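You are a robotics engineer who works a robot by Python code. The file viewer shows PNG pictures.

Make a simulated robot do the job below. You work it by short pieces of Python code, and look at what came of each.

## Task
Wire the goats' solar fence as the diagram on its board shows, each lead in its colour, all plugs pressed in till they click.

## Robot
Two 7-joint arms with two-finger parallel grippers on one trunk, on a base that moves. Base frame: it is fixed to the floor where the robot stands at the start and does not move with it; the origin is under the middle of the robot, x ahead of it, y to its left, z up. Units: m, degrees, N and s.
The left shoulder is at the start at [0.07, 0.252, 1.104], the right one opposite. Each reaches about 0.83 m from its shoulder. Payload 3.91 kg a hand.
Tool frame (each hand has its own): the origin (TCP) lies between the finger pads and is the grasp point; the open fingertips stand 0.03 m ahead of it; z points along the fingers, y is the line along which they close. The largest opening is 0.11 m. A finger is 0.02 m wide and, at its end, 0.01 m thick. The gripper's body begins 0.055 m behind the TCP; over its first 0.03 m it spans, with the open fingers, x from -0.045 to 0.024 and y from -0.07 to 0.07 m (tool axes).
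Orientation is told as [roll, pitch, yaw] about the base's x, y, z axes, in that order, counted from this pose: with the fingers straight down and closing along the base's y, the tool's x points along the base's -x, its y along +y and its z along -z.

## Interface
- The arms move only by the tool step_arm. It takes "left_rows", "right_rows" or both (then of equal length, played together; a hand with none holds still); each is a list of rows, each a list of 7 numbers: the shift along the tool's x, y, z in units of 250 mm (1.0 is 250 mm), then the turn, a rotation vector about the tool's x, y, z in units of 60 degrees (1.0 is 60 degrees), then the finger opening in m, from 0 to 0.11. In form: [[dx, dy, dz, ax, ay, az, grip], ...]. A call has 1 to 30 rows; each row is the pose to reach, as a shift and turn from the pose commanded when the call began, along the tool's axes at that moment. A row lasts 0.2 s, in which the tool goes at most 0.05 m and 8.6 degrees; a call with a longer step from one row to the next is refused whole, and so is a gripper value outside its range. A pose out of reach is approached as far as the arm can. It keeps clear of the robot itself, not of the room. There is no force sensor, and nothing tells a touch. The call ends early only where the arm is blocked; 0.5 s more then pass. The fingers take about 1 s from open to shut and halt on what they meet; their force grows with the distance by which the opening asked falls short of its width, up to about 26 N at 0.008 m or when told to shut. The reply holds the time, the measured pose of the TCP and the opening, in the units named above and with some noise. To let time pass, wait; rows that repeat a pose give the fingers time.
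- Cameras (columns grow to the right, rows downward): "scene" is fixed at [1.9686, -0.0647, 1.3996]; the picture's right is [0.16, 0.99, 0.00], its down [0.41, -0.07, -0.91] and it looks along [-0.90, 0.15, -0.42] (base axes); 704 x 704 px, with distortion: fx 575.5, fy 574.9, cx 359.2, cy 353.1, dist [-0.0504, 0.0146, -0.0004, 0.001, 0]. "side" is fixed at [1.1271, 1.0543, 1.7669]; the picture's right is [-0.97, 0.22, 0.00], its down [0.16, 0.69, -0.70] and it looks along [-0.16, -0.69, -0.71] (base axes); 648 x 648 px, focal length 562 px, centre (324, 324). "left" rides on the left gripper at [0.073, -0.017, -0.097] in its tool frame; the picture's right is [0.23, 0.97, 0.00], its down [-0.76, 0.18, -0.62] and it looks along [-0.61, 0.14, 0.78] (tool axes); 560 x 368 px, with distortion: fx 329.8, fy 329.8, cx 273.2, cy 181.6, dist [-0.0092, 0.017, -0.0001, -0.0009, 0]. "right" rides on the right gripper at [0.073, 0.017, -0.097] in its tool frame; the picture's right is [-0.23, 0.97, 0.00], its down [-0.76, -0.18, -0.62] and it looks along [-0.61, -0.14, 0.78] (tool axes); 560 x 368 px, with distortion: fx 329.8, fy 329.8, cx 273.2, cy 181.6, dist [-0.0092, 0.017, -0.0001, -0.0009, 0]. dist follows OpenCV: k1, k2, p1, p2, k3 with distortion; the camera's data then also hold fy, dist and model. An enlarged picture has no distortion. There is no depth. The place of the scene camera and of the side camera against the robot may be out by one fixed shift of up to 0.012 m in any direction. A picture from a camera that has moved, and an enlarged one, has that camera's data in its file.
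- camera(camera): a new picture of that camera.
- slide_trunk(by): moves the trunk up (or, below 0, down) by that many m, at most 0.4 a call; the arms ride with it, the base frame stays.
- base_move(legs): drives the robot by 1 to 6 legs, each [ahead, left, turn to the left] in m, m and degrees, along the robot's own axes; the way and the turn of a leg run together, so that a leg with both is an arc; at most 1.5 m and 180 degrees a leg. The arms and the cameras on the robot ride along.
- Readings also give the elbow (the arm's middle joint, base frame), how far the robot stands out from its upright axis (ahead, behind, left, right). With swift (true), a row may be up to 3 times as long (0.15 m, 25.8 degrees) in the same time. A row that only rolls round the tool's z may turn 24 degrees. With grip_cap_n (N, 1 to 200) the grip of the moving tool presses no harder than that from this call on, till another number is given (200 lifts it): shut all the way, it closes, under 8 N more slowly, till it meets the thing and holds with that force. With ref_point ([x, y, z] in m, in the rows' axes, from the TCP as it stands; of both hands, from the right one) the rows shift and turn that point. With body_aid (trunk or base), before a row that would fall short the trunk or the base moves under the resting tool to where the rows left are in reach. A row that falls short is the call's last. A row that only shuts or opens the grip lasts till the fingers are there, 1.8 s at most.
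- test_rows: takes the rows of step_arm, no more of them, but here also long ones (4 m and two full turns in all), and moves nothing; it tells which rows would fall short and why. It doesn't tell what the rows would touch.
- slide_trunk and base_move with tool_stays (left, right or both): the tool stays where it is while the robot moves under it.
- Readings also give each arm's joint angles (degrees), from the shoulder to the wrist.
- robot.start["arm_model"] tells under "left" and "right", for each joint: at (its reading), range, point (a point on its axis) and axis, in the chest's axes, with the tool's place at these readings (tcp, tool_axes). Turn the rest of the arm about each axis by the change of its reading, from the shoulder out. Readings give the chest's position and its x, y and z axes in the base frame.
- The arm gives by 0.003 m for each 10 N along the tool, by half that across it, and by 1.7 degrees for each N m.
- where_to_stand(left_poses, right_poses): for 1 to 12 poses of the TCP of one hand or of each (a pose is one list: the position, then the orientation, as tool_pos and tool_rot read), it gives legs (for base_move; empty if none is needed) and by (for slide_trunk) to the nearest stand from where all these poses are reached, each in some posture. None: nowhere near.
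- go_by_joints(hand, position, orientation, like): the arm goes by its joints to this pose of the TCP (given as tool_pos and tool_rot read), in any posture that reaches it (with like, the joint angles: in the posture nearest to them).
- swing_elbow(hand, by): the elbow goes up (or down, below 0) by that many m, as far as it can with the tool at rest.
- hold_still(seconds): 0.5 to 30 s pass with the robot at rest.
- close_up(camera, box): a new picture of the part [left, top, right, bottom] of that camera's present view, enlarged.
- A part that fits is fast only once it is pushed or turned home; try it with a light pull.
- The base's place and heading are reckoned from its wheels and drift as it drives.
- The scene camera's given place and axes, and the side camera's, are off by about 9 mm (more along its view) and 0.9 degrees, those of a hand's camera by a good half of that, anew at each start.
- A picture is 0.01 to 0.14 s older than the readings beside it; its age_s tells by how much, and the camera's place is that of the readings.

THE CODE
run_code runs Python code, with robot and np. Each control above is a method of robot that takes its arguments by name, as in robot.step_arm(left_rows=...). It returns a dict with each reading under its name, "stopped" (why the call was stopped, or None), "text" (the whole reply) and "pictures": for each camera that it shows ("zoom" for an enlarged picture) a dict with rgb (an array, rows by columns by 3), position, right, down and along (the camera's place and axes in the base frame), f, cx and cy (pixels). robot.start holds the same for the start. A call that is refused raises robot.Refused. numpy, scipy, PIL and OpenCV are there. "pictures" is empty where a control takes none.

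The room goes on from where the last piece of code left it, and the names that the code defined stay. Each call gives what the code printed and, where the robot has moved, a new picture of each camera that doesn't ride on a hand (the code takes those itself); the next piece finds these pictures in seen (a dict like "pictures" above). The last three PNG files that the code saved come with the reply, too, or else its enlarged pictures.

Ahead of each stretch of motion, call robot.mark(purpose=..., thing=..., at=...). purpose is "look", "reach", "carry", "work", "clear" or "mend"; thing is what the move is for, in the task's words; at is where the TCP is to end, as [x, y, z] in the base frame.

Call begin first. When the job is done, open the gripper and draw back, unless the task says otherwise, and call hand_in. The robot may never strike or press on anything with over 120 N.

Request:
begin()

```text
The code runs in /workdir/runs/start0.
time: 0.0
left_tool_pos: [0.537, 0.2305, 1.0197]
left_tool_rot: [0.0, 0.0, -0.1]
left_grip_width: 0.1101
left_joint angles: [111.7, 38.2, -60.3, 94.6, 85.5, -115.2, 53.8]
left_elbow: [0.3469, 0.4339, 1.0811]
right_tool_pos: [0.3424, -0.1259, 1.0673]
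right_tool_rot: [0.0, 0.0, 0.0]
right_grip_width: 0.1101
right_joint angles: [119.1, 30.5, -57.8, 127.4, -69.5, 115.2, -78.6]
right_elbow: [0.3702, -0.3981, 1.1182]
trunk travel left (down, up): [-0.368, 0.146]
robot x, y, heading: [0.004, 0.001, 0.0]
stands out: [0.588, 0.302, 0.517, 0.474]
chest position: [0.0531, -0.0001, 1.1133]
chest axes: [[0.8703, 0.0, -0.4925], [0.0, 1.0, 0.0], [0.4925, 0.0, 0.8703]]
at 0 s; pictures: scene, side
```

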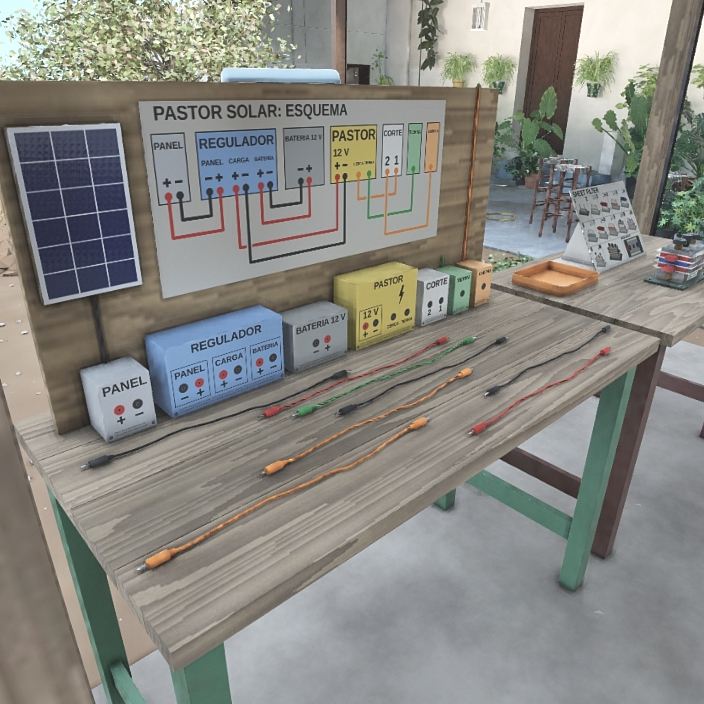

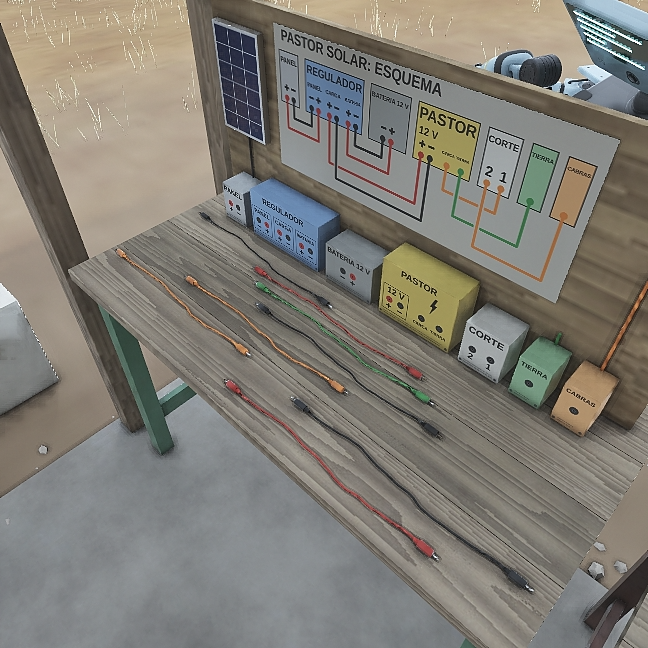

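```python
import json
s=robot.start
print(s.keys())
for k,v in s['pictures'].items():
    print(k,{kk:vv for kk,vv in v.items() if kk!='rgb'})
print(json.dumps(s['arm_model'],default=lambda o:o.tolist() if hasattr(o,'tolist') else str(o)))
print(s['text'])
from PIL import Image
def save(p,name):
    Image.fromarray(np.array(p['rgb']).astype(np.uint8)).save(name)
r=robot.close_up(camera='scene',box=[130,90,460,310]); save(r['pictures']['zoom'],'z1.png')
print({kk:vv for kk,vv in r['pictures']['zoom'].items() if kk!='rgb'}, r['pictures']['zoom']['rgb'].shape)
r=robot.camera(camera='left'); save(r['pictures']['left'],'l.png')
r=robot.camera(camera='right'); save(r['pictures']['right'],'r.png')
```

```text
dict_keys(['stopped', 'text', 'time', 'left_tool_pos', 'left_tool_rot', 'left_grip_width', 'left_joint angles', 'left_elbow', 'right_tool_pos', 'right_tool_rot', 'right_grip_width', 'right_joint angles', 'right_elbow', 'trunk travel left (down, up)', 'robot x, y, heading', 'stands out', 'chest position', 'chest axes', 'pictures', 'arm_model'])
scene {'position': array([ 1.9686, -0.0647,  1.3996]), 'right': array([0.1644, 0.9864, 0.    ]), 'down': array([ 0.4113, -0.0686, -0.9089]), 'along': array([-0.8966,  0.1495, -0.417 ]), 'f': 575.5, 'cx': 359.2, 'cy': 353.1, 'fy': 574.9, 'dist': array([-0.0504,  0.0146, -0.0004,  0.001 ,  0.    ]), 'model': 'radial', 'age_s': 0.033}
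right {'position': array([ 0.271 , -0.1081,  1.1652]), 'right': array([ 0.2279,  0.9737, -0.0012]), 'down': array([ 0.761 , -0.1774,  0.6241]), 'along': array([ 0.6073, -0.1432, -0.7814]), 'f': 329.8, 'cx': 273.2, 'cy': 181.6, 'fy': 329.8, 'dist': array([-0.0092,  0.017 , -0.0001, -0.0009,  0.    ]), 'model': 'radial', 'age_s': 0.023}
left {'position': array([0.4632, 0.2134, 1.1161]), 'right': array([-2.280e-01,  9.736e-01, -9.000e-04]), 'down': array([0.7616, 0.1789, 0.623 ]), 'along': array([ 0.6066,  0.1414, -0.7823]), 'f': 329.8, 'cx': 273.2, 'cy': 181.6, 'fy': 329.8, 'dist': array([-0.0092,  0.017 , -0.0001, -0.0009,  0.    ]), 'model': 'radial', 'age_s': 0.048}
side {'position': array([1.1271, 1.0543, 1.7669]), 'right': array([-0.9746,  0.2237,  0.    ]), 'down': array([ 0.1589,  0.6924, -0.7038]), 'along': array([-0.1575, -0.6859, -0.7104]), 'f': 561.7, 'cx': 324.0, 'cy': 324.0, 'age_s': 0.025}
{"left": {"at": [111.72, 38.23, -60.31, 94.65, 85.47, -115.17, 53.85], "range": [[-66.0, 170.0], [-23.0, 147.0], [-147.0, 147.0], [2.0, 144.0], [-164.0, 164.0], [-115.0, 115.0], [-172.0, 172.0]], "point": [[0.02, 0.182, 0.0], [0.02, 0.252, 0.0], [0.0929, 0.3138, 0.029], [0.2724, 0.4375, 0.1165], [0.3201, 0.3825, 0.1891], [0.3736, 0.2299, 0.3214], [0.4006, 0.2299, 0.2735]], "axis": [[0.0, -1.0, 0.0], [-0.37, 0.0, 0.929], [-0.7298, -0.6188, -0.2907], [0.6062, -0.3891, -0.6937], [-0.2559, 0.7304, -0.6333], [-0.7028, -0.5904, -0.3968], [-0.4919, 0.0003, 0.8707]], "slides": [false, false, false, false, false, false, false], "tcp": [0.467, 0.2299, 0.1559], "tool_axes": [[-0.8707, -0.0005, -0.4919], [-0.0003, 1.0, -0.0005], [0.4919, -0.0003, -0.8707]]}, "right": {"at": [119.13, 30.55, -57.76, 127.44, -69.45, 115.16, -78.56], "range": [[-66.0, 170.0], [-23.0, 147.0], [-147.0, 147.0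], [2.0, 144.0], [-164.0, 164.0], [-115.0, 115.0], [-172.0, 172.0]], "point": [[0.02, -0.182, 0.0], [0.02, -0.252, 0.0], [0.0951, -0.3027, 0.0419], [0.2738, -0.3993, 0.1598], [0.2579, -0.3109, 0.2097], [0.1816, -0.1255, 0.2685], [0.2087, -0.1255, 0.2206]], "axis": [[0.0, -1.0, 0.0], [0.4868, 0.0, -0.8735], [0.7523, -0.5083, 0.4192], [-0.6486, -0.4594, 0.6069], [-0.3654, 0.8874, 0.2812], [-0.8529, -0.1981, -0.4831], [0.493, -0.0005, -0.8701]], "slides": [false, false, false, false, false, false, false], "tcp": [0.2753, -0.1256, 0.1032], "tool_axes": [[-0.8701, 0.0003, -0.493], [0.0005, 1.0, -0.0002], [0.493, -0.0005, -0.8701]]}}
time: 0.0
left_tool_pos: [0.537, 0.2305, 1.0197]
left_tool_rot: [0.0, 0.0, -0.1]
left_grip_width: 0.1101
left_joint angles: [111.7, 38.2, -60.3, 94.6, 85.5, -115.2, 53.8]
left_elbow: [0.3469, 0.4339, 1.0811]
right_tool_pos: [0.3424, -0.1259, 1.0673]
right_tool_rot: [0.0, 0.0, 0.0]
right_grip_width: 0.1101
right_joint angles: [119.1, 30.5, -57.8, 127.4, -69.5, 115.2, -78.6]
right_elbow: [0.3702, -0.3981, 1.1182]
trunk travel left (down, up): [-0.368, 0.146]
robot x, y, heading: [0.004, 0.001, 0.0]
stands out: [0.588, 0.302, 0.517, 0.474]
chest position: [0.0531, -0.0001, 1.1133]
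chest axes: [[0.8703, 0.0, -0.4925], [0.0, 1.0, 0.0], [0.4925, 0.0, 0.8703]]
{'position': array([ 1.9686, -0.0647,  1.3996]), 'right': array([0.1644, 0.9864, 0.    ]), 'down': array([ 0.4113, -0.0686, -0.9089]), 'along': array([-0.8966,  0.1495, -0.417 ]), 'f': 1208.6, 'cx': 490.2, 'cy': 678.7, 'age_s': 0.033} (704, 704, 3)
at 0 s; pictures: z1.png, l.png, r.png
```

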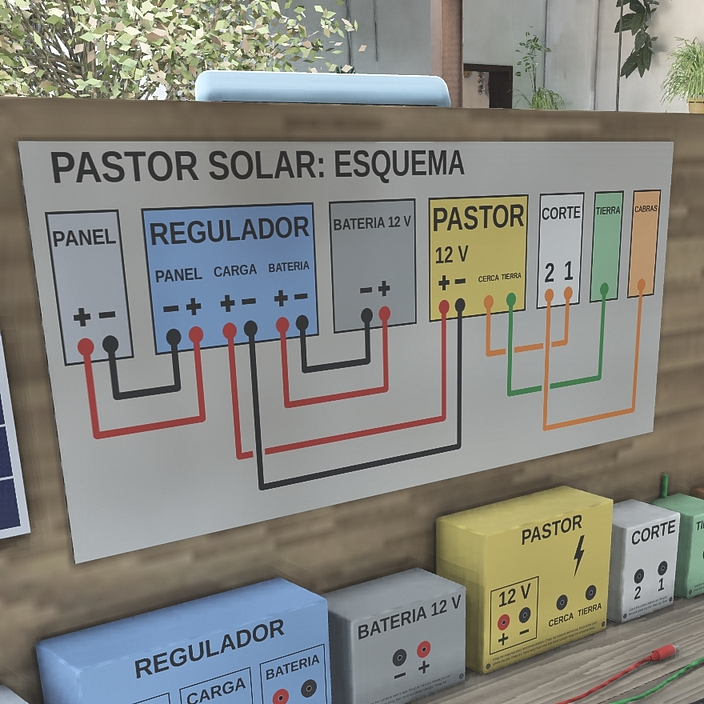

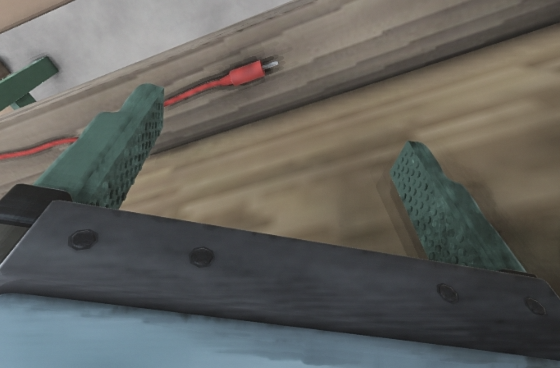

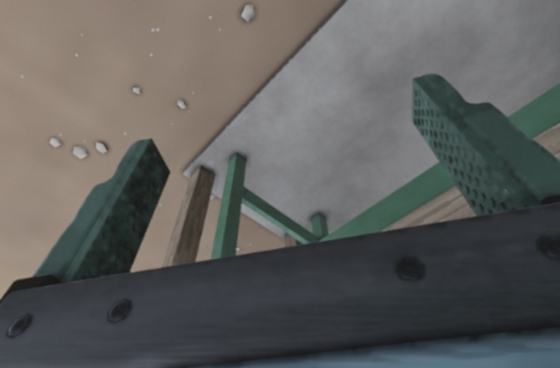

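```python
import cv2
from scipy.spatial.transform import Rotation as Rot
def camR(p): return np.array([p['right'],p['down'],p['along']],float)
def camK(p): return np.array([[p['f'],0,p['cx']],[0,p.get('fy',p['f']),p['cy']],[0,0,1.]])
def camD(p): return np.array(p.get('dist',np.zeros(5)),float)
def ray(p,uv):
    n=cv2.undistortPoints(np.array([[uv]],float),camK(p),camD(p))[0,0]
    d=camR(p).T@np.array([n[0],n[1],1.]); return np.array(p['position'],float),d/np.linalg.norm(d)
def proj(p,X):
    X=np.atleast_2d(np.array(X,float)); Xc=(X-np.array(p['position']))@camR(p).T
    uv,_=cv2.projectPoints(Xc.reshape(-1,1,3),np.zeros(3),np.zeros(3),camK(p),camD(p)); return uv.reshape(-1,2)
def tri(obs):
    A=np.zeros((3,3));b=np.zeros(3);rs=[]
    for p,uv in obs:
        o,d=ray(p,uv);M=np.eye(3)-np.outer(d,d);A+=M;b+=M@o;rs.append((o,M))
    X=np.linalg.solve(A,b); return X,[float(np.linalg.norm(M@(X-o))) for o,M in rs]
def onz(p,uv,z):
    o,d=ray(p,uv); return o+d*(z-o[2])/d[2]
np.set_printoptions(precision=4,suppress=True,linewidth=160)
S0=s['pictures']['scene'];D0=s['pictures']['side'];L0=s['pictures']['left'];R0=s['pictures']['right']
for n,a,b in [('table FL',(173,671),(68,272)),('diag TL',(138,100),(273,23)),('diag TR',(446,99),(621,141)),('diag BL',(163,298),(281,164)),('diag BR',(437,236),(556,303)),('panel+',(119,409),(231,203)),('bat+',(327,339),(353,278)),('orange plug',(158,560),(123,254)),('red plug R',(604,352),(425,549)),('panel TL',(6,127),(213,18))]:
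    print(n,*tri([(S0,a),(D0,b)]))
r=robot.close_up(camera='scene',box=[60,280,320,540]); save(r['pictures']['zoom'],'z1.png')
r=robot.close_up(camera='scene',box=[400,150,704,454]); save(r['pictures']['zoom'],'z2.png')
r=robot.close_up(camera='side',box=[400,400,648,648]); save(r['pictures']['zoom'],'z3.png')
```

```text
table FL [ 1.5246 -0.1966  0.822 ] [0.0024423229975265217, 0.0024423229975266926]
diag TL [ 0.9423 -0.2451  1.3782] [0.012726338168886818, 0.012726338168886814]
diag TR [0.524  0.3916 1.3757] [0.00930618910801566, 0.009306189108016049]
diag BL [ 0.9398 -0.248   1.0452] [0.014107559979614128, 0.01410755997961395]
diag BR [0.5205 0.3893 1.0432] [0.007875844148118283, 0.007875844148118068]
panel+ [ 1.0757 -0.323   0.8988] [0.012666479844308286, 0.012666479844308184]
bat+ [0.8249 0.0622 0.8958] [0.01197195414737065, 0.011971954147370725]
orange plug [ 1.3794 -0.2255  0.8417] [0.009014205372491469, 0.009014205372491394]
red plug R [0.8701 0.7045 0.8419] [0.008119297824320363, 0.008119297824320396]
panel TL [ 1.0602 -0.4068  1.3483] [0.012354004384833944, 0.012354004384833995]
at 0 s; pictures: z1.png, z2.png, z3.png
```

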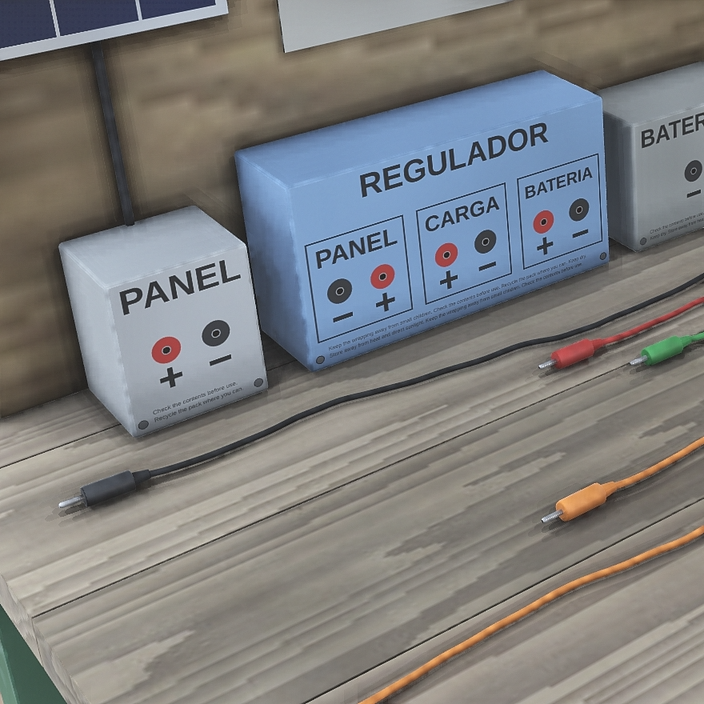

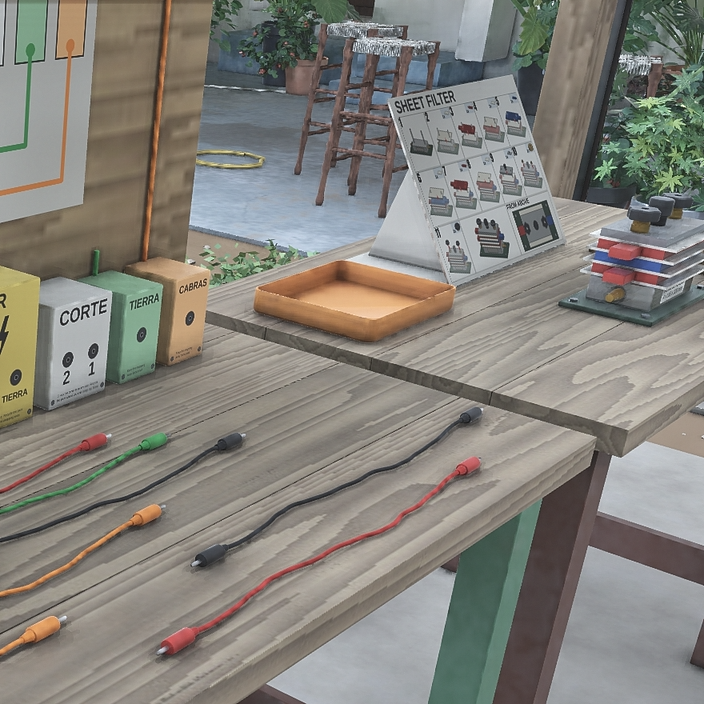

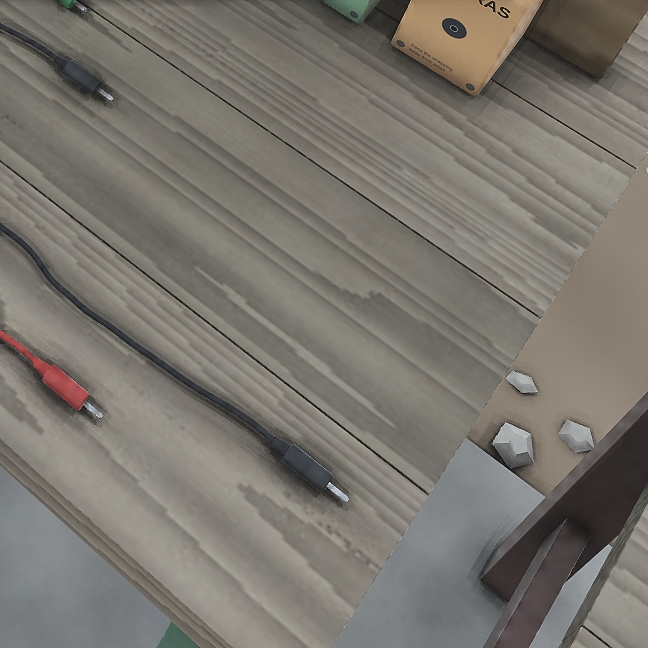

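```python
import time
U=np.array([-0.549,0.836,0]);U/=np.linalg.norm(U);N=np.array([U[1],-U[0],0])
def un(X): X=np.array(X,float); return np.array([X@U,X@N,X[2]])
def ortho(p,z,xr,yr,res):
    xs=np.arange(xr[0],xr[1],res);ys=np.arange(yr[0],yr[1],res)
    uu,nn=np.meshgrid(xs,ys); X=uu[...,None]*U+nn[...,None]*N+np.array([0,0,z])
    Xc=(X.reshape(-1,3)-p['position'])@camR(p).T
    uv=proj(p,X.reshape(-1,3)); bad=(Xc[:,2]<0.02)|(np.hypot(Xc[:,0],Xc[:,1])>1.3*np.abs(Xc[:,2])); uv[bad]=-10
    uv=uv.reshape(len(ys),len(xs),2).astype(np.float32)
    return cv2.remap(np.array(p['rgb']).astype(np.uint8),uv[...,0],uv[...,1],cv2.INTER_LINEAR)
def grid(im,xr,yr,res,step):
    im=im.copy()
    for x in np.arange(np.ceil(xr[0]/step)*step,xr[1],step):
        c=int((x-xr[0])/res);cv2.line(im,(c,0),(c,im.shape[0]),(255,255,0),1);cv2.putText(im,'%.2f'%x,(c+2,12),0,0.4,(255,0,0),1)
    for y in np.arange(np.ceil(yr[0]/step)*step,yr[1],step):
        c=int((y-yr[0])/res);cv2.line(im,(0,c),(im.shape[1],c),(255,255,0),1);cv2.putText(im,'%.2f'%y,(2,c-2),0,0.4,(255,0,0),1)
    return im
xr=(-4,2);yr=(-2,3.5)
Image.fromarray(grid(ortho(D0,0,xr,yr,0.006),xr,yr,0.006,0.5)).save('a.png')
xr=(-3,4);yr=(-3,3)
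Image.fromarray(grid(ortho(S0,0,xr,yr,0.007),xr,yr,0.007,0.5)).save('b.png')
xr=(-1.1,0.6);yr=(0.1,1.3)
im=ortho(D0,0.835,xr,yr,0.0015);im2=ortho(L0,0.835,xr,yr,0.0015)
im[:int(0.5/0.0015)]=im2[:int(0.5/0.0015)]
Image.fromarray(grid(im,xr,yr,0.0015,0.1)).save('c.png')
print(un([0,0,0]),un(S0['position']),un(D0['position']),un(s['left_tool_pos']),un(s['right_tool_pos']))
```

```text
[0. 0. 0.] [-1.1347  1.61    1.3996] [0.2626 1.5208 1.7669] [-0.1021  0.5754  1.0197] [-0.2932  0.2171  1.0673]
at 0 s; pictures: a.png, b.png, c.png
```

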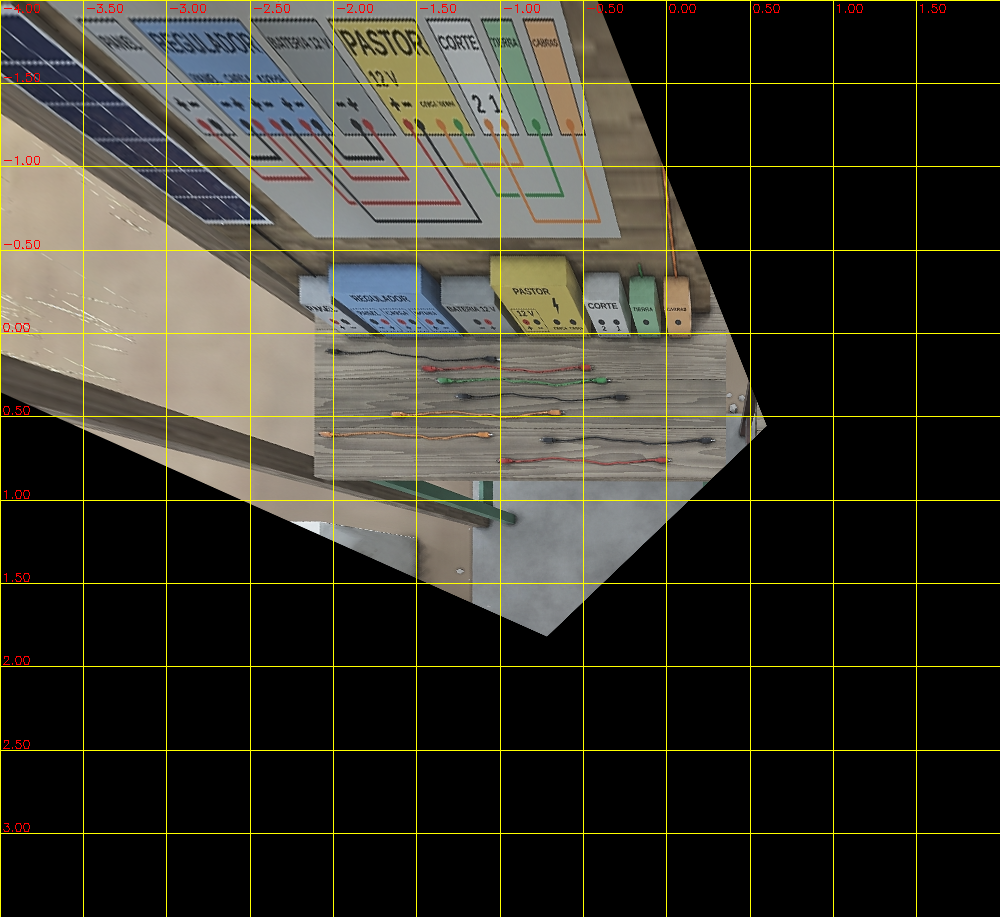

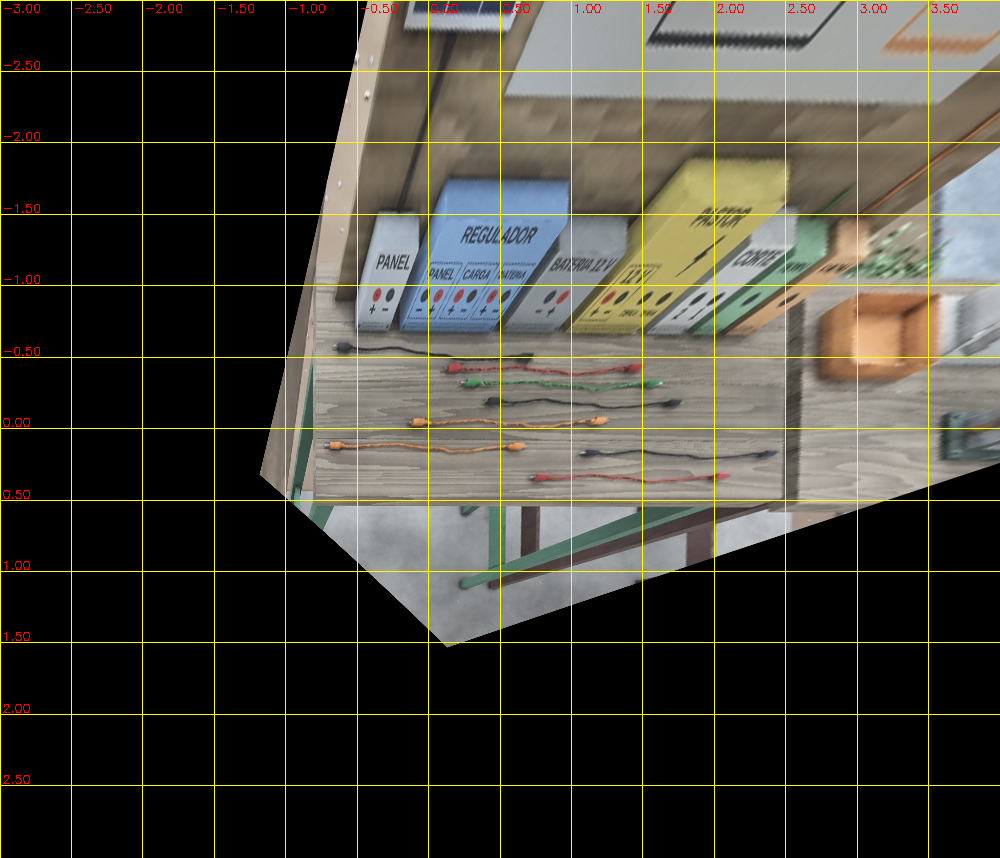

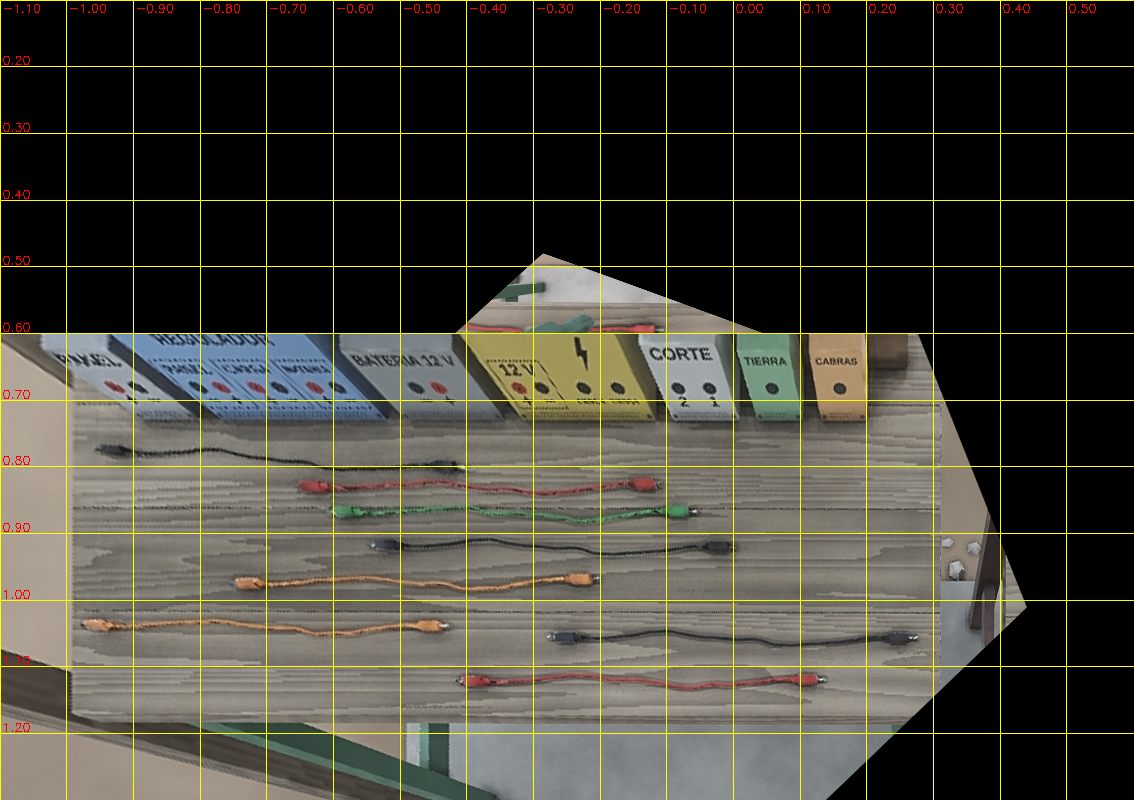

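```python
r=robot.close_up(camera='left',box=[150,10,350,150]); Z=r['pictures']['zoom']; save(Z,'z1.png'); ZL0=Z
print({kk:vv for kk,vv in Z.items() if kk!='rgb'},Z['rgb'].shape)
r=robot.close_up(camera='left',box=[0,0,560,368]); Z=r['pictures']['zoom'];ZL1=Z
xr=(-0.5,0.15);yr=(0.45,0.75)
Image.fromarray(grid(ortho(Z,0.835,xr,yr,0.0006),xr,yr,0.0006,0.05)).save('c.png')
xr=(-3,1);yr=(-1.5,2.5)
Image.fromarray(grid(ortho(R0,0,xr,yr,0.005),xr,yr,0.005,0.5)).save('b.png')
```

```text
{'position': array([0.4632, 0.2134, 1.1161]), 'right': array([-0.228 ,  0.9736, -0.0009]), 'down': array([0.7616, 0.1789, 0.623 ]), 'along': array([ 0.6066,  0.1414, -0.7823]), 'f': 867.7, 'cx': 340.7, 'cy': 452.1, 'age_s': 0.048} (369, 560, 3)
at 0 s; pictures: z1.png, c.png, b.png
```

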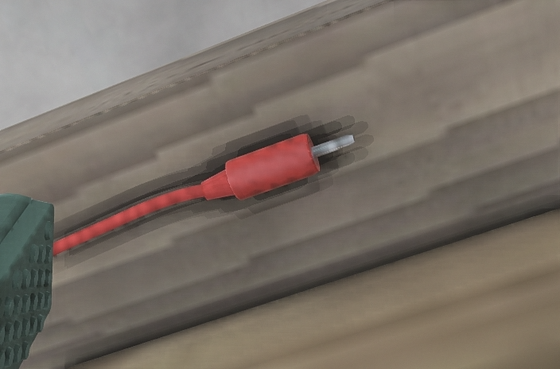

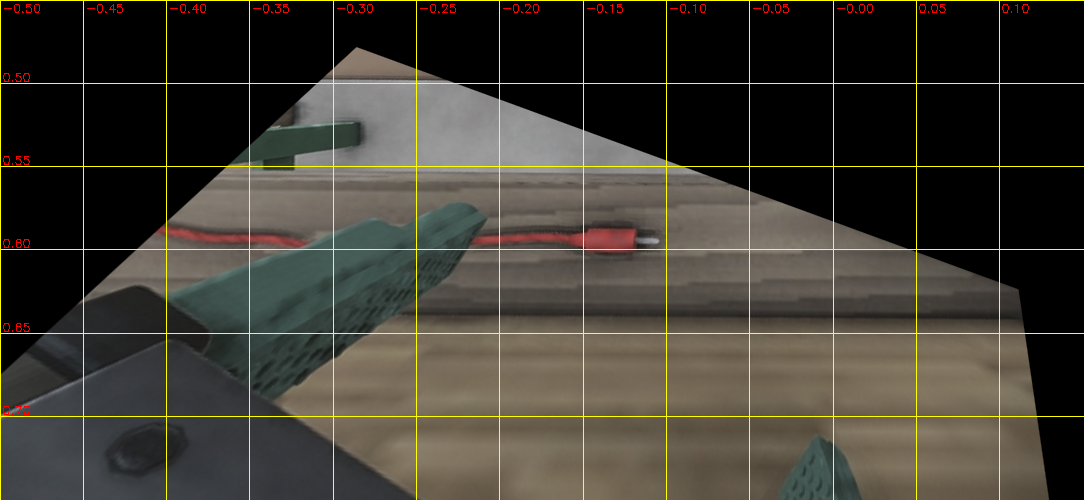

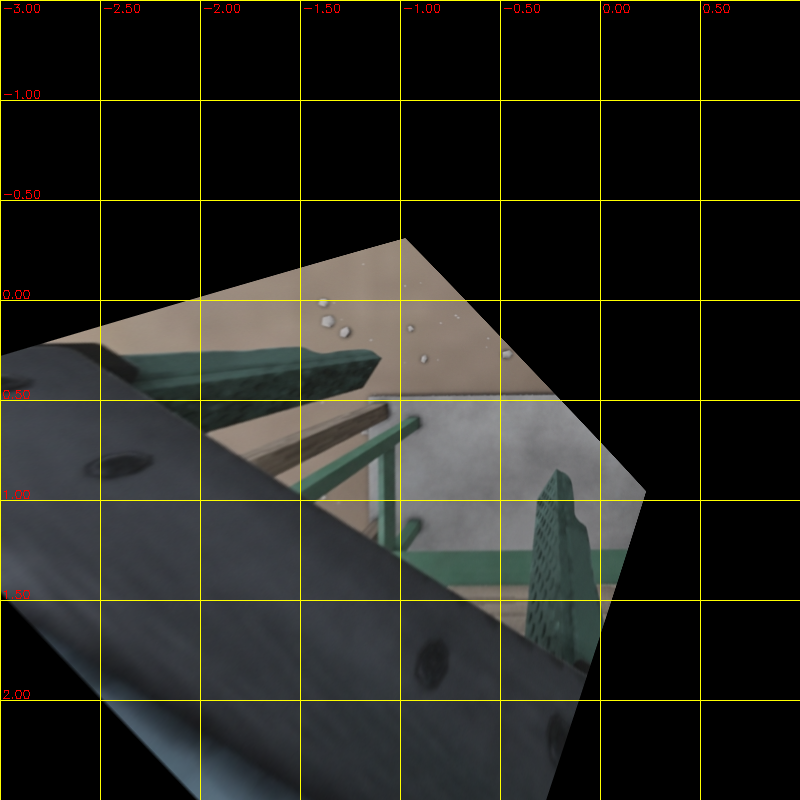

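```python
def zoom(cam,box):
    return robot.close_up(camera=cam,box=[int(b) for b in box])['pictures']['zoom']
def mosaic(ps,name,cols=2):
    ims=[np.array(p['rgb'] if isinstance(p,dict) else p).astype(np.uint8) for p in ps]
    h=max(i.shape[0] for i in ims);w=max(i.shape[1] for i in ims);rows=(len(ims)+cols-1)//cols
    M=np.zeros((h*rows,w*cols,3),np.uint8)
    for k,i in enumerate(ims): M[(k//cols)*h:(k//cols)*h+i.shape[0],(k%cols)*w:(k%cols)*w+i.shape[1]]=i
    Image.fromarray(M).save(name)
ZS=[zoom('scene',b) for b in ([75,335,205,465],[165,295,295,425],[280,255,410,385],[375,235,505,365])]
ZD=[zoom('side',b) for b in ([210,160,340,290],[315,225,455,365],[445,290,625,470])]
mosaic(ZS,'a.png');mosaic(ZD,'b.png')
```

```text
at 0 s; pictures: a.png, b.png
```

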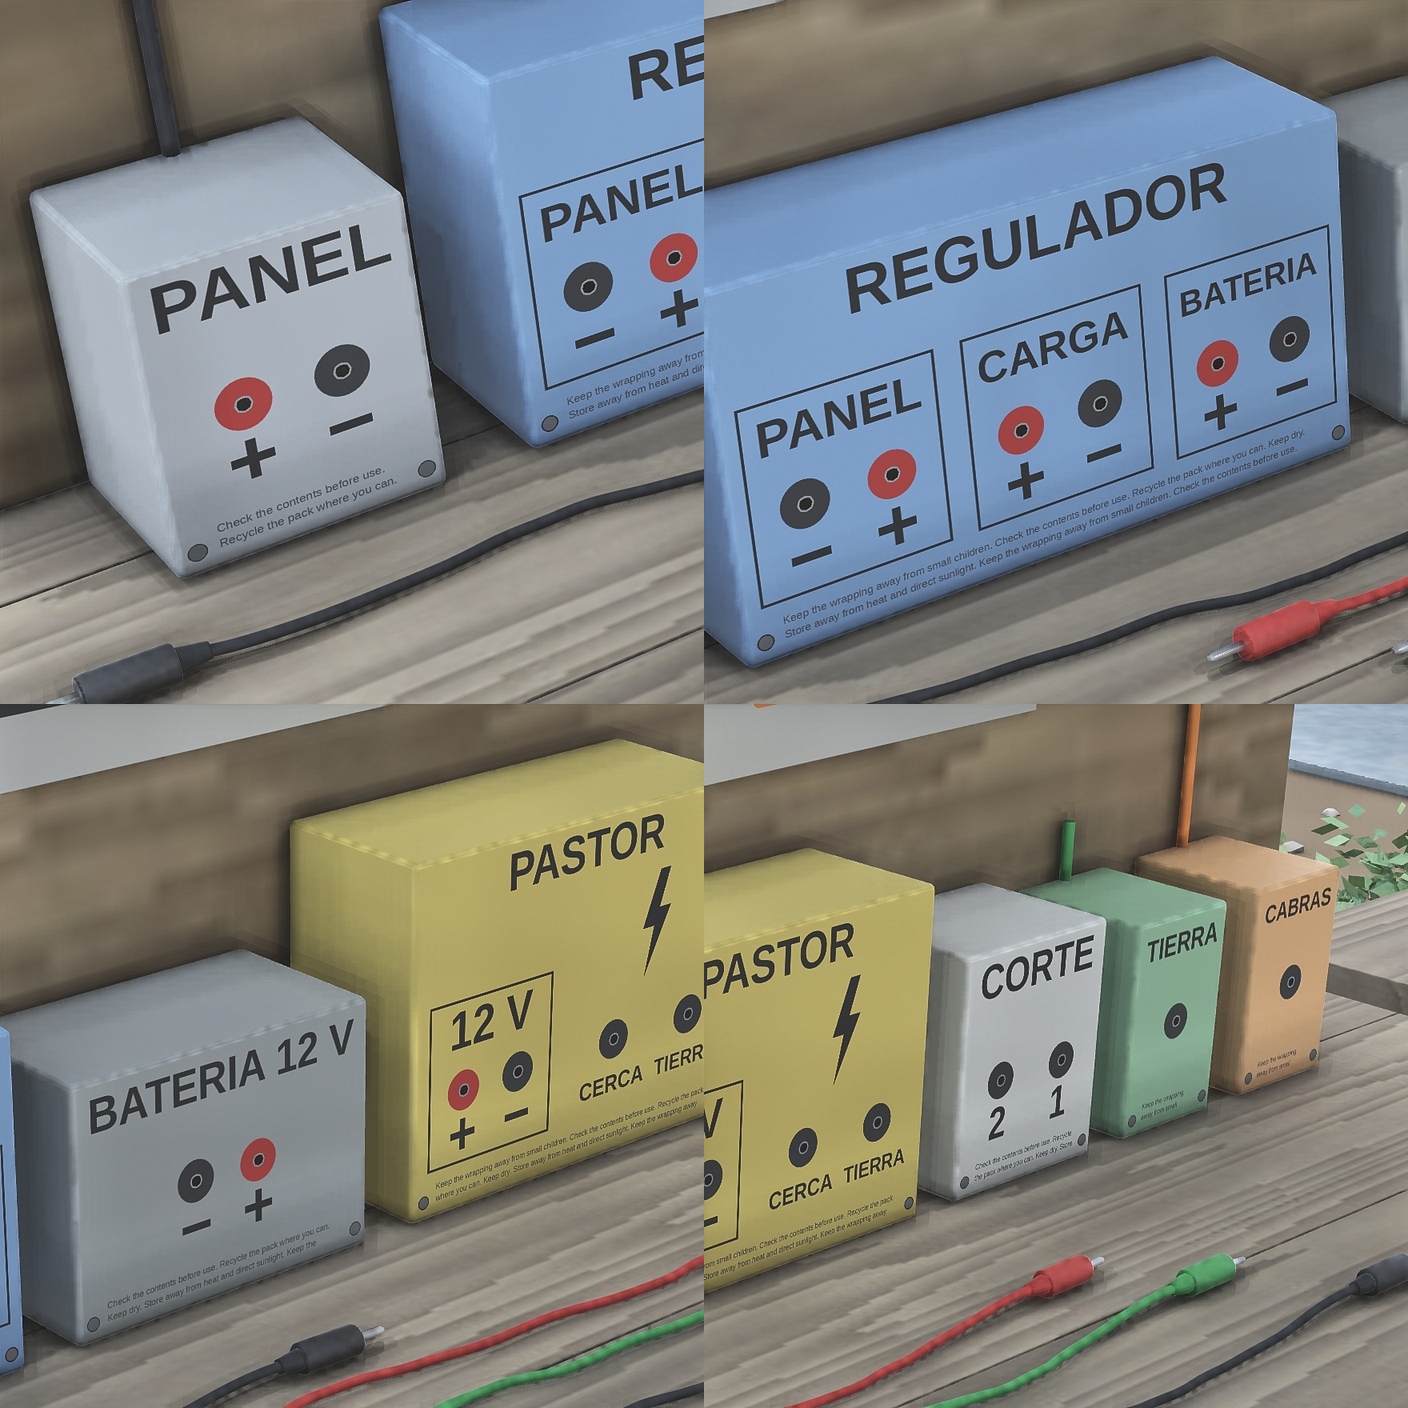

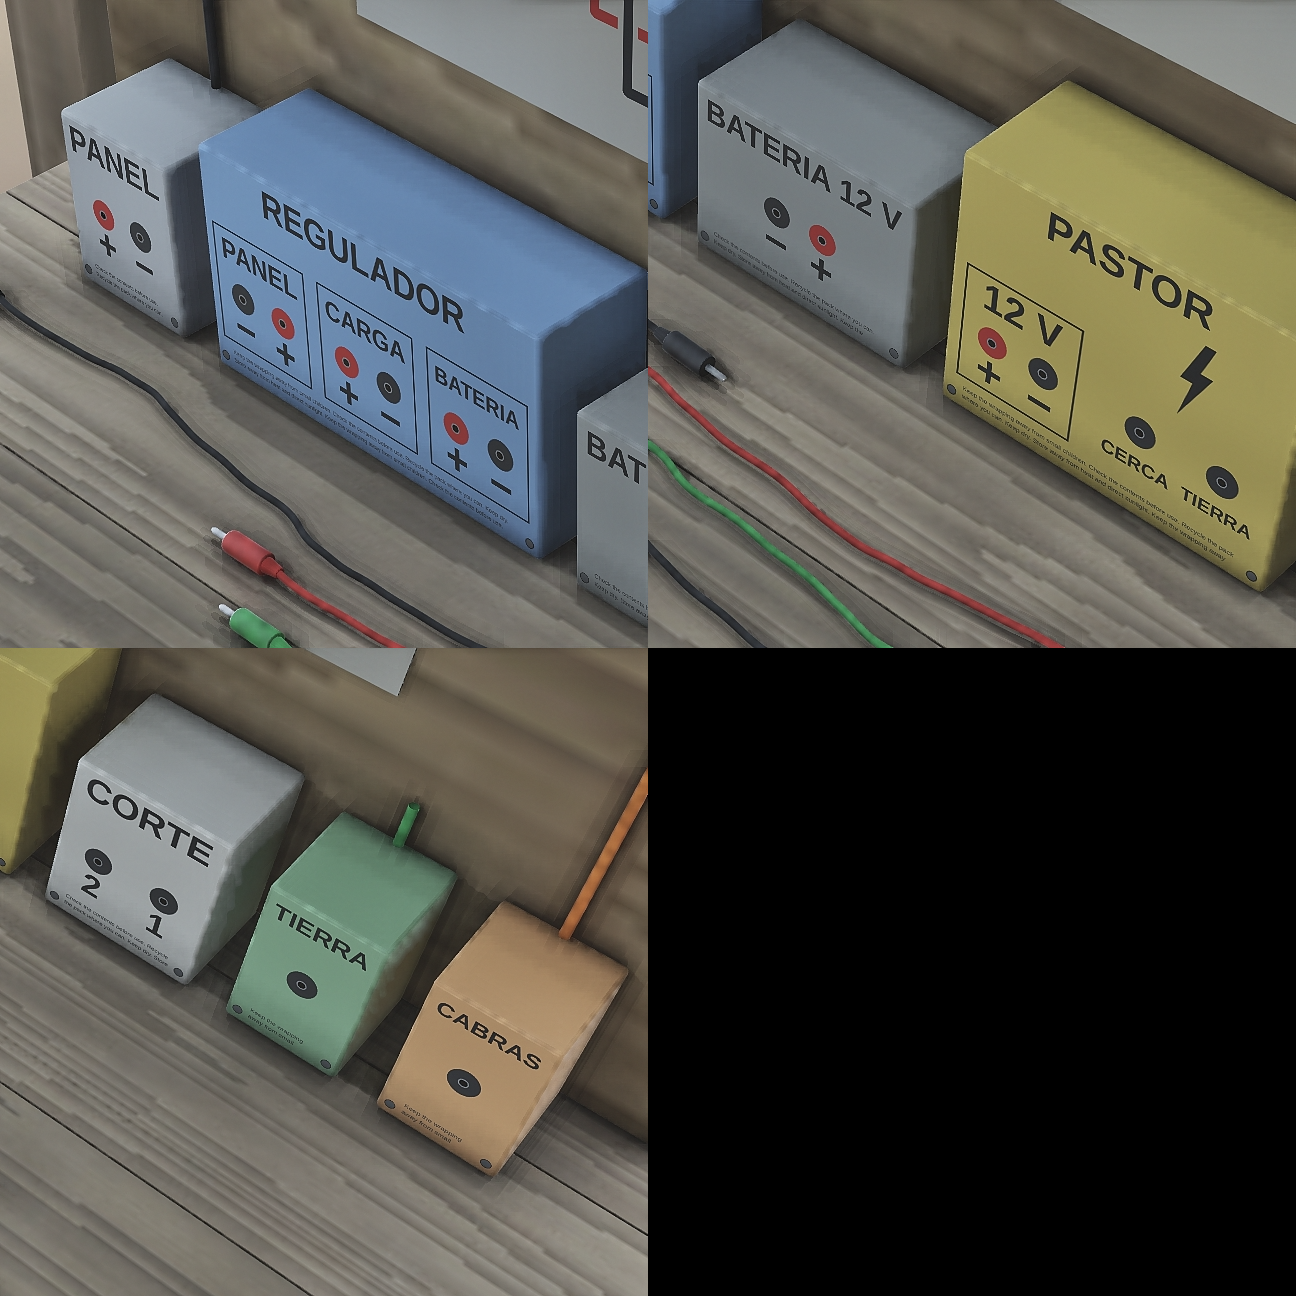

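```python
from scipy import ndimage as ndi
from scipy.optimize import least_squares
def disc(p,uv,R):
    im=np.array(p['rgb']).astype(float);x,y=uv
    x0,y0=max(0,int(x-R)),max(0,int(y-R));sub=im[y0:int(y+R)+1,x0:int(x+R)+1]
    g=ndi.gaussian_filter(sub[...,1],0.7)
    yy,xx=np.mgrid[:g.shape[0],:g.shape[1]];rr=np.hypot(xx+x0-x,yy+y0-y)
    bg=np.percentile(g[(rr>0.8*R)&(rr<=R)],70);fg=np.median(g[(rr>0.25*R)&(rr<0.4*R)])
    m=ndi.binary_fill_holes(g<(bg+fg)/2);lab,n=ndi.label(m);k=lab[int(y)-y0,int(x)-x0]
    m=lab==k;return np.array([xx[m].mean()+x0,yy[m].mean()+y0]),m.sum()
names=['PAN+','PAN-','RP-','RP+','C+','C-','RB+','RB-','B-','B+','P+','P-','CERCA','PT','K2','K1','T','CAB']
so={'PAN+':(0,243.5,404),'PAN-':(0,342,370.5),'RP-':(1,805,503.5),'RP+':(1,892,474),'C+':(1,1021,430),'C-':(1,1100,403),'RB+':(1,1217.5,363),'RB-':(1,1289.5,339),'B-':(2,195.5,1180.5),'B+':(2,258,1159.5),'P+':(2,463.5,1089.5),'P-':(2,517,1071.5),'CERCA':(3,803,1147),'PT':(3,877,1122),'K2':(3,1000.5,1080),'K1':(3,1061,1059.5),'T':(3,1175.5,1020.5),'CAB':(3,1290.5,981.5),
's1':(0,198,552),'s2':(0,427,468.5),'s3':(1,766,642),'s4':(1,1338,432),'s5':(2,93.5,1324),'s6':(2,355,1228),'s7':(2,423.5,1203),'s8':(3,908.5,1203.5),'s9':(3,964,1182.5),'s10':(3,1081.5,1140),'s11':(3,1131.5,1121),'s12':(3,1201.5,1096),'s13':(3,1248.5,1078),'s14':(3,1313,1055)}
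do={'PAN+':(0,103.5,215),'PAN-':(0,140.5,237.5),'RP-':(0,243,299.5),'RP+':(0,283,323.5),'C+':(0,347,362),'C-':(0,388.5,387.5),'RB+':(0,456,428.5),'RB-':(0,500,455),'B-':(1,777,213),'B+':(1,822,240.5),'P+':(1,992,343),'P-':(1,1043,374),'CERCA':(1,1140,432.5),'PT':(1,1222,482),'K2':(2,98,861.5),'K1':(2,163.5,901),'T':(2,302,985),'CAB':(2,463.5,1083),
's1':(0,88.5,269),'s2':(0,174.5,322.5),'s3':(0,226,355),'s4':(0,529.5,543),'s5':(1,705,235.5),'s6':(1,893.5,353),'s7':(1,951.5,389),'s8':(1,1251.5,576),'s9':(2,54,895),'s10':(2,178.5,972),'s11':(2,237,1009.5),'s12':(2,325.5,1064),'s13':(2,389.5,1104),'s14':(2,486,1163.5)}
def nrm(p,uv): return cv2.undistortPoints(np.array([[uv]],float),camK(p),camD(p))[0,0]
OB={}
for n in so:
    k,x,y=so[n];a=np.array([x-704*(k%2),y-704*(k//2)]);k2,x,y=do[n];b=np.array([x-648*(k2%2),y-648*(k2//2)])
    if n in names:
        a2,_=disc(ZS[k],a,[36,32,27,25][k]);b2,_=disc(ZD[k2],b,22)
        print(n,a2-a,b2-b)
        if np.abs(a2-a).max()<2:a=a2
        if np.abs(b2-b).max()<2:b=b2
    OB[n]=(nrm(ZS[k],a),nrm(ZD[k2],b))
    if n in names: print('   ',un(tri([(ZS[k],a),(ZD[k2],b)])[0]))
# diagram / table corners
cs={'dTL':((138,100),(273,23)),'dTR':((446,99),(621,141)),'dBL':((163,298),(281,164)),'dBR':((437,236),(556,303)),'tFL':((173,668),(68,272))}
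ZC={}
for n,(a,b) in cs.items():
    a=np.clip(a,50,654);b=np.clip(b,50,598)
    ZC[n]=(zoom('scene',[a[0]-50,a[1]-50,a[0]+50,a[1]+50]),zoom('side',[b[0]-50,b[1]-50,b[0]+50,b[1]+50]))
mosaic([ZC[n][0] for n in cs],'a.png',3);mosaic([ZC[n][1] for n in cs],'b.png',3)
print(ZC['dTL'][0]['rgb'].shape,ZC['dTL'][1]['rgb'].shape)
```

```text
PAN+ [-0.6695 -0.4779] [-0.3289 -0.3036]
    [-0.8609  0.7227  0.898 ]
PAN- [-0.3808 -0.5076] [-0.4505 -0.4363]
    [-0.8286  0.7229  0.898 ]
RP- [-0.4869 -0.2568] [-0.3057 -0.3472]
    [-0.7421  0.7234  0.898 ]
RP+ [-0.5576 -0.3526] [-0.4409 -0.1878]
    [-0.7098  0.7235  0.898 ]
C+ [-0.3971 -0.2288] [-0.6317 -0.0851]
    [-0.6595  0.7237  0.898 ]
C- [-0.4717 -0.0771] [-0.1948 -0.1488]
    [-0.6274  0.7239  0.898 ]
RB+ [-0.3986 -0.0074] [-0.2958 -0.3639]
    [-0.5772  0.7241  0.8979]
RB- [-0.4333 -0.4908] [-0.0584 -0.0832]
    [-0.5451  0.7243  0.8979]
B- [-0.1694 -0.0679] [-0.6234 -0.6271]
    [-0.4337  0.7248  0.8978]
B+ [-0.452  -0.3358] [-0.1463 -0.5   ]
    [-0.4017  0.7249  0.8978]
P+ [-0.4969 -0.1415] [-0.1289 -0.1522]
    [-0.2883  0.7252  0.8975]
P- [ 0.1367 -0.5334] [-0.3516 -0.4125]
    [-0.2562  0.7252  0.8974]
CERCA [-0.4439  0.0907] [-0.3422 -0.2235]
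    [-0.1971  0.7253  0.8971]
PT [-0.6376 -0.0411] [-0.212   0.0223]
    [-0.1491  0.7253  0.8969]
K2 [-0.4035 -0.078 ] [-0.0434 -0.1667]
    [-0.0639  0.7254  0.8966]
K1 [-0.3423 -0.2143] [-0.1377 -0.1072]
    [-0.0197  0.7254  0.8964]
T [-0.3867 -0.0217] [-0.461  -0.4345]
    [0.0685 0.7253 0.8959]
CAB [-0.5768 -0.1404] [-0.0451 -0.4738]
    [0.164  0.7252 0.8954]
(704, 704, 3) (648, 648, 3)
at 0 s; pictures: b.png
```

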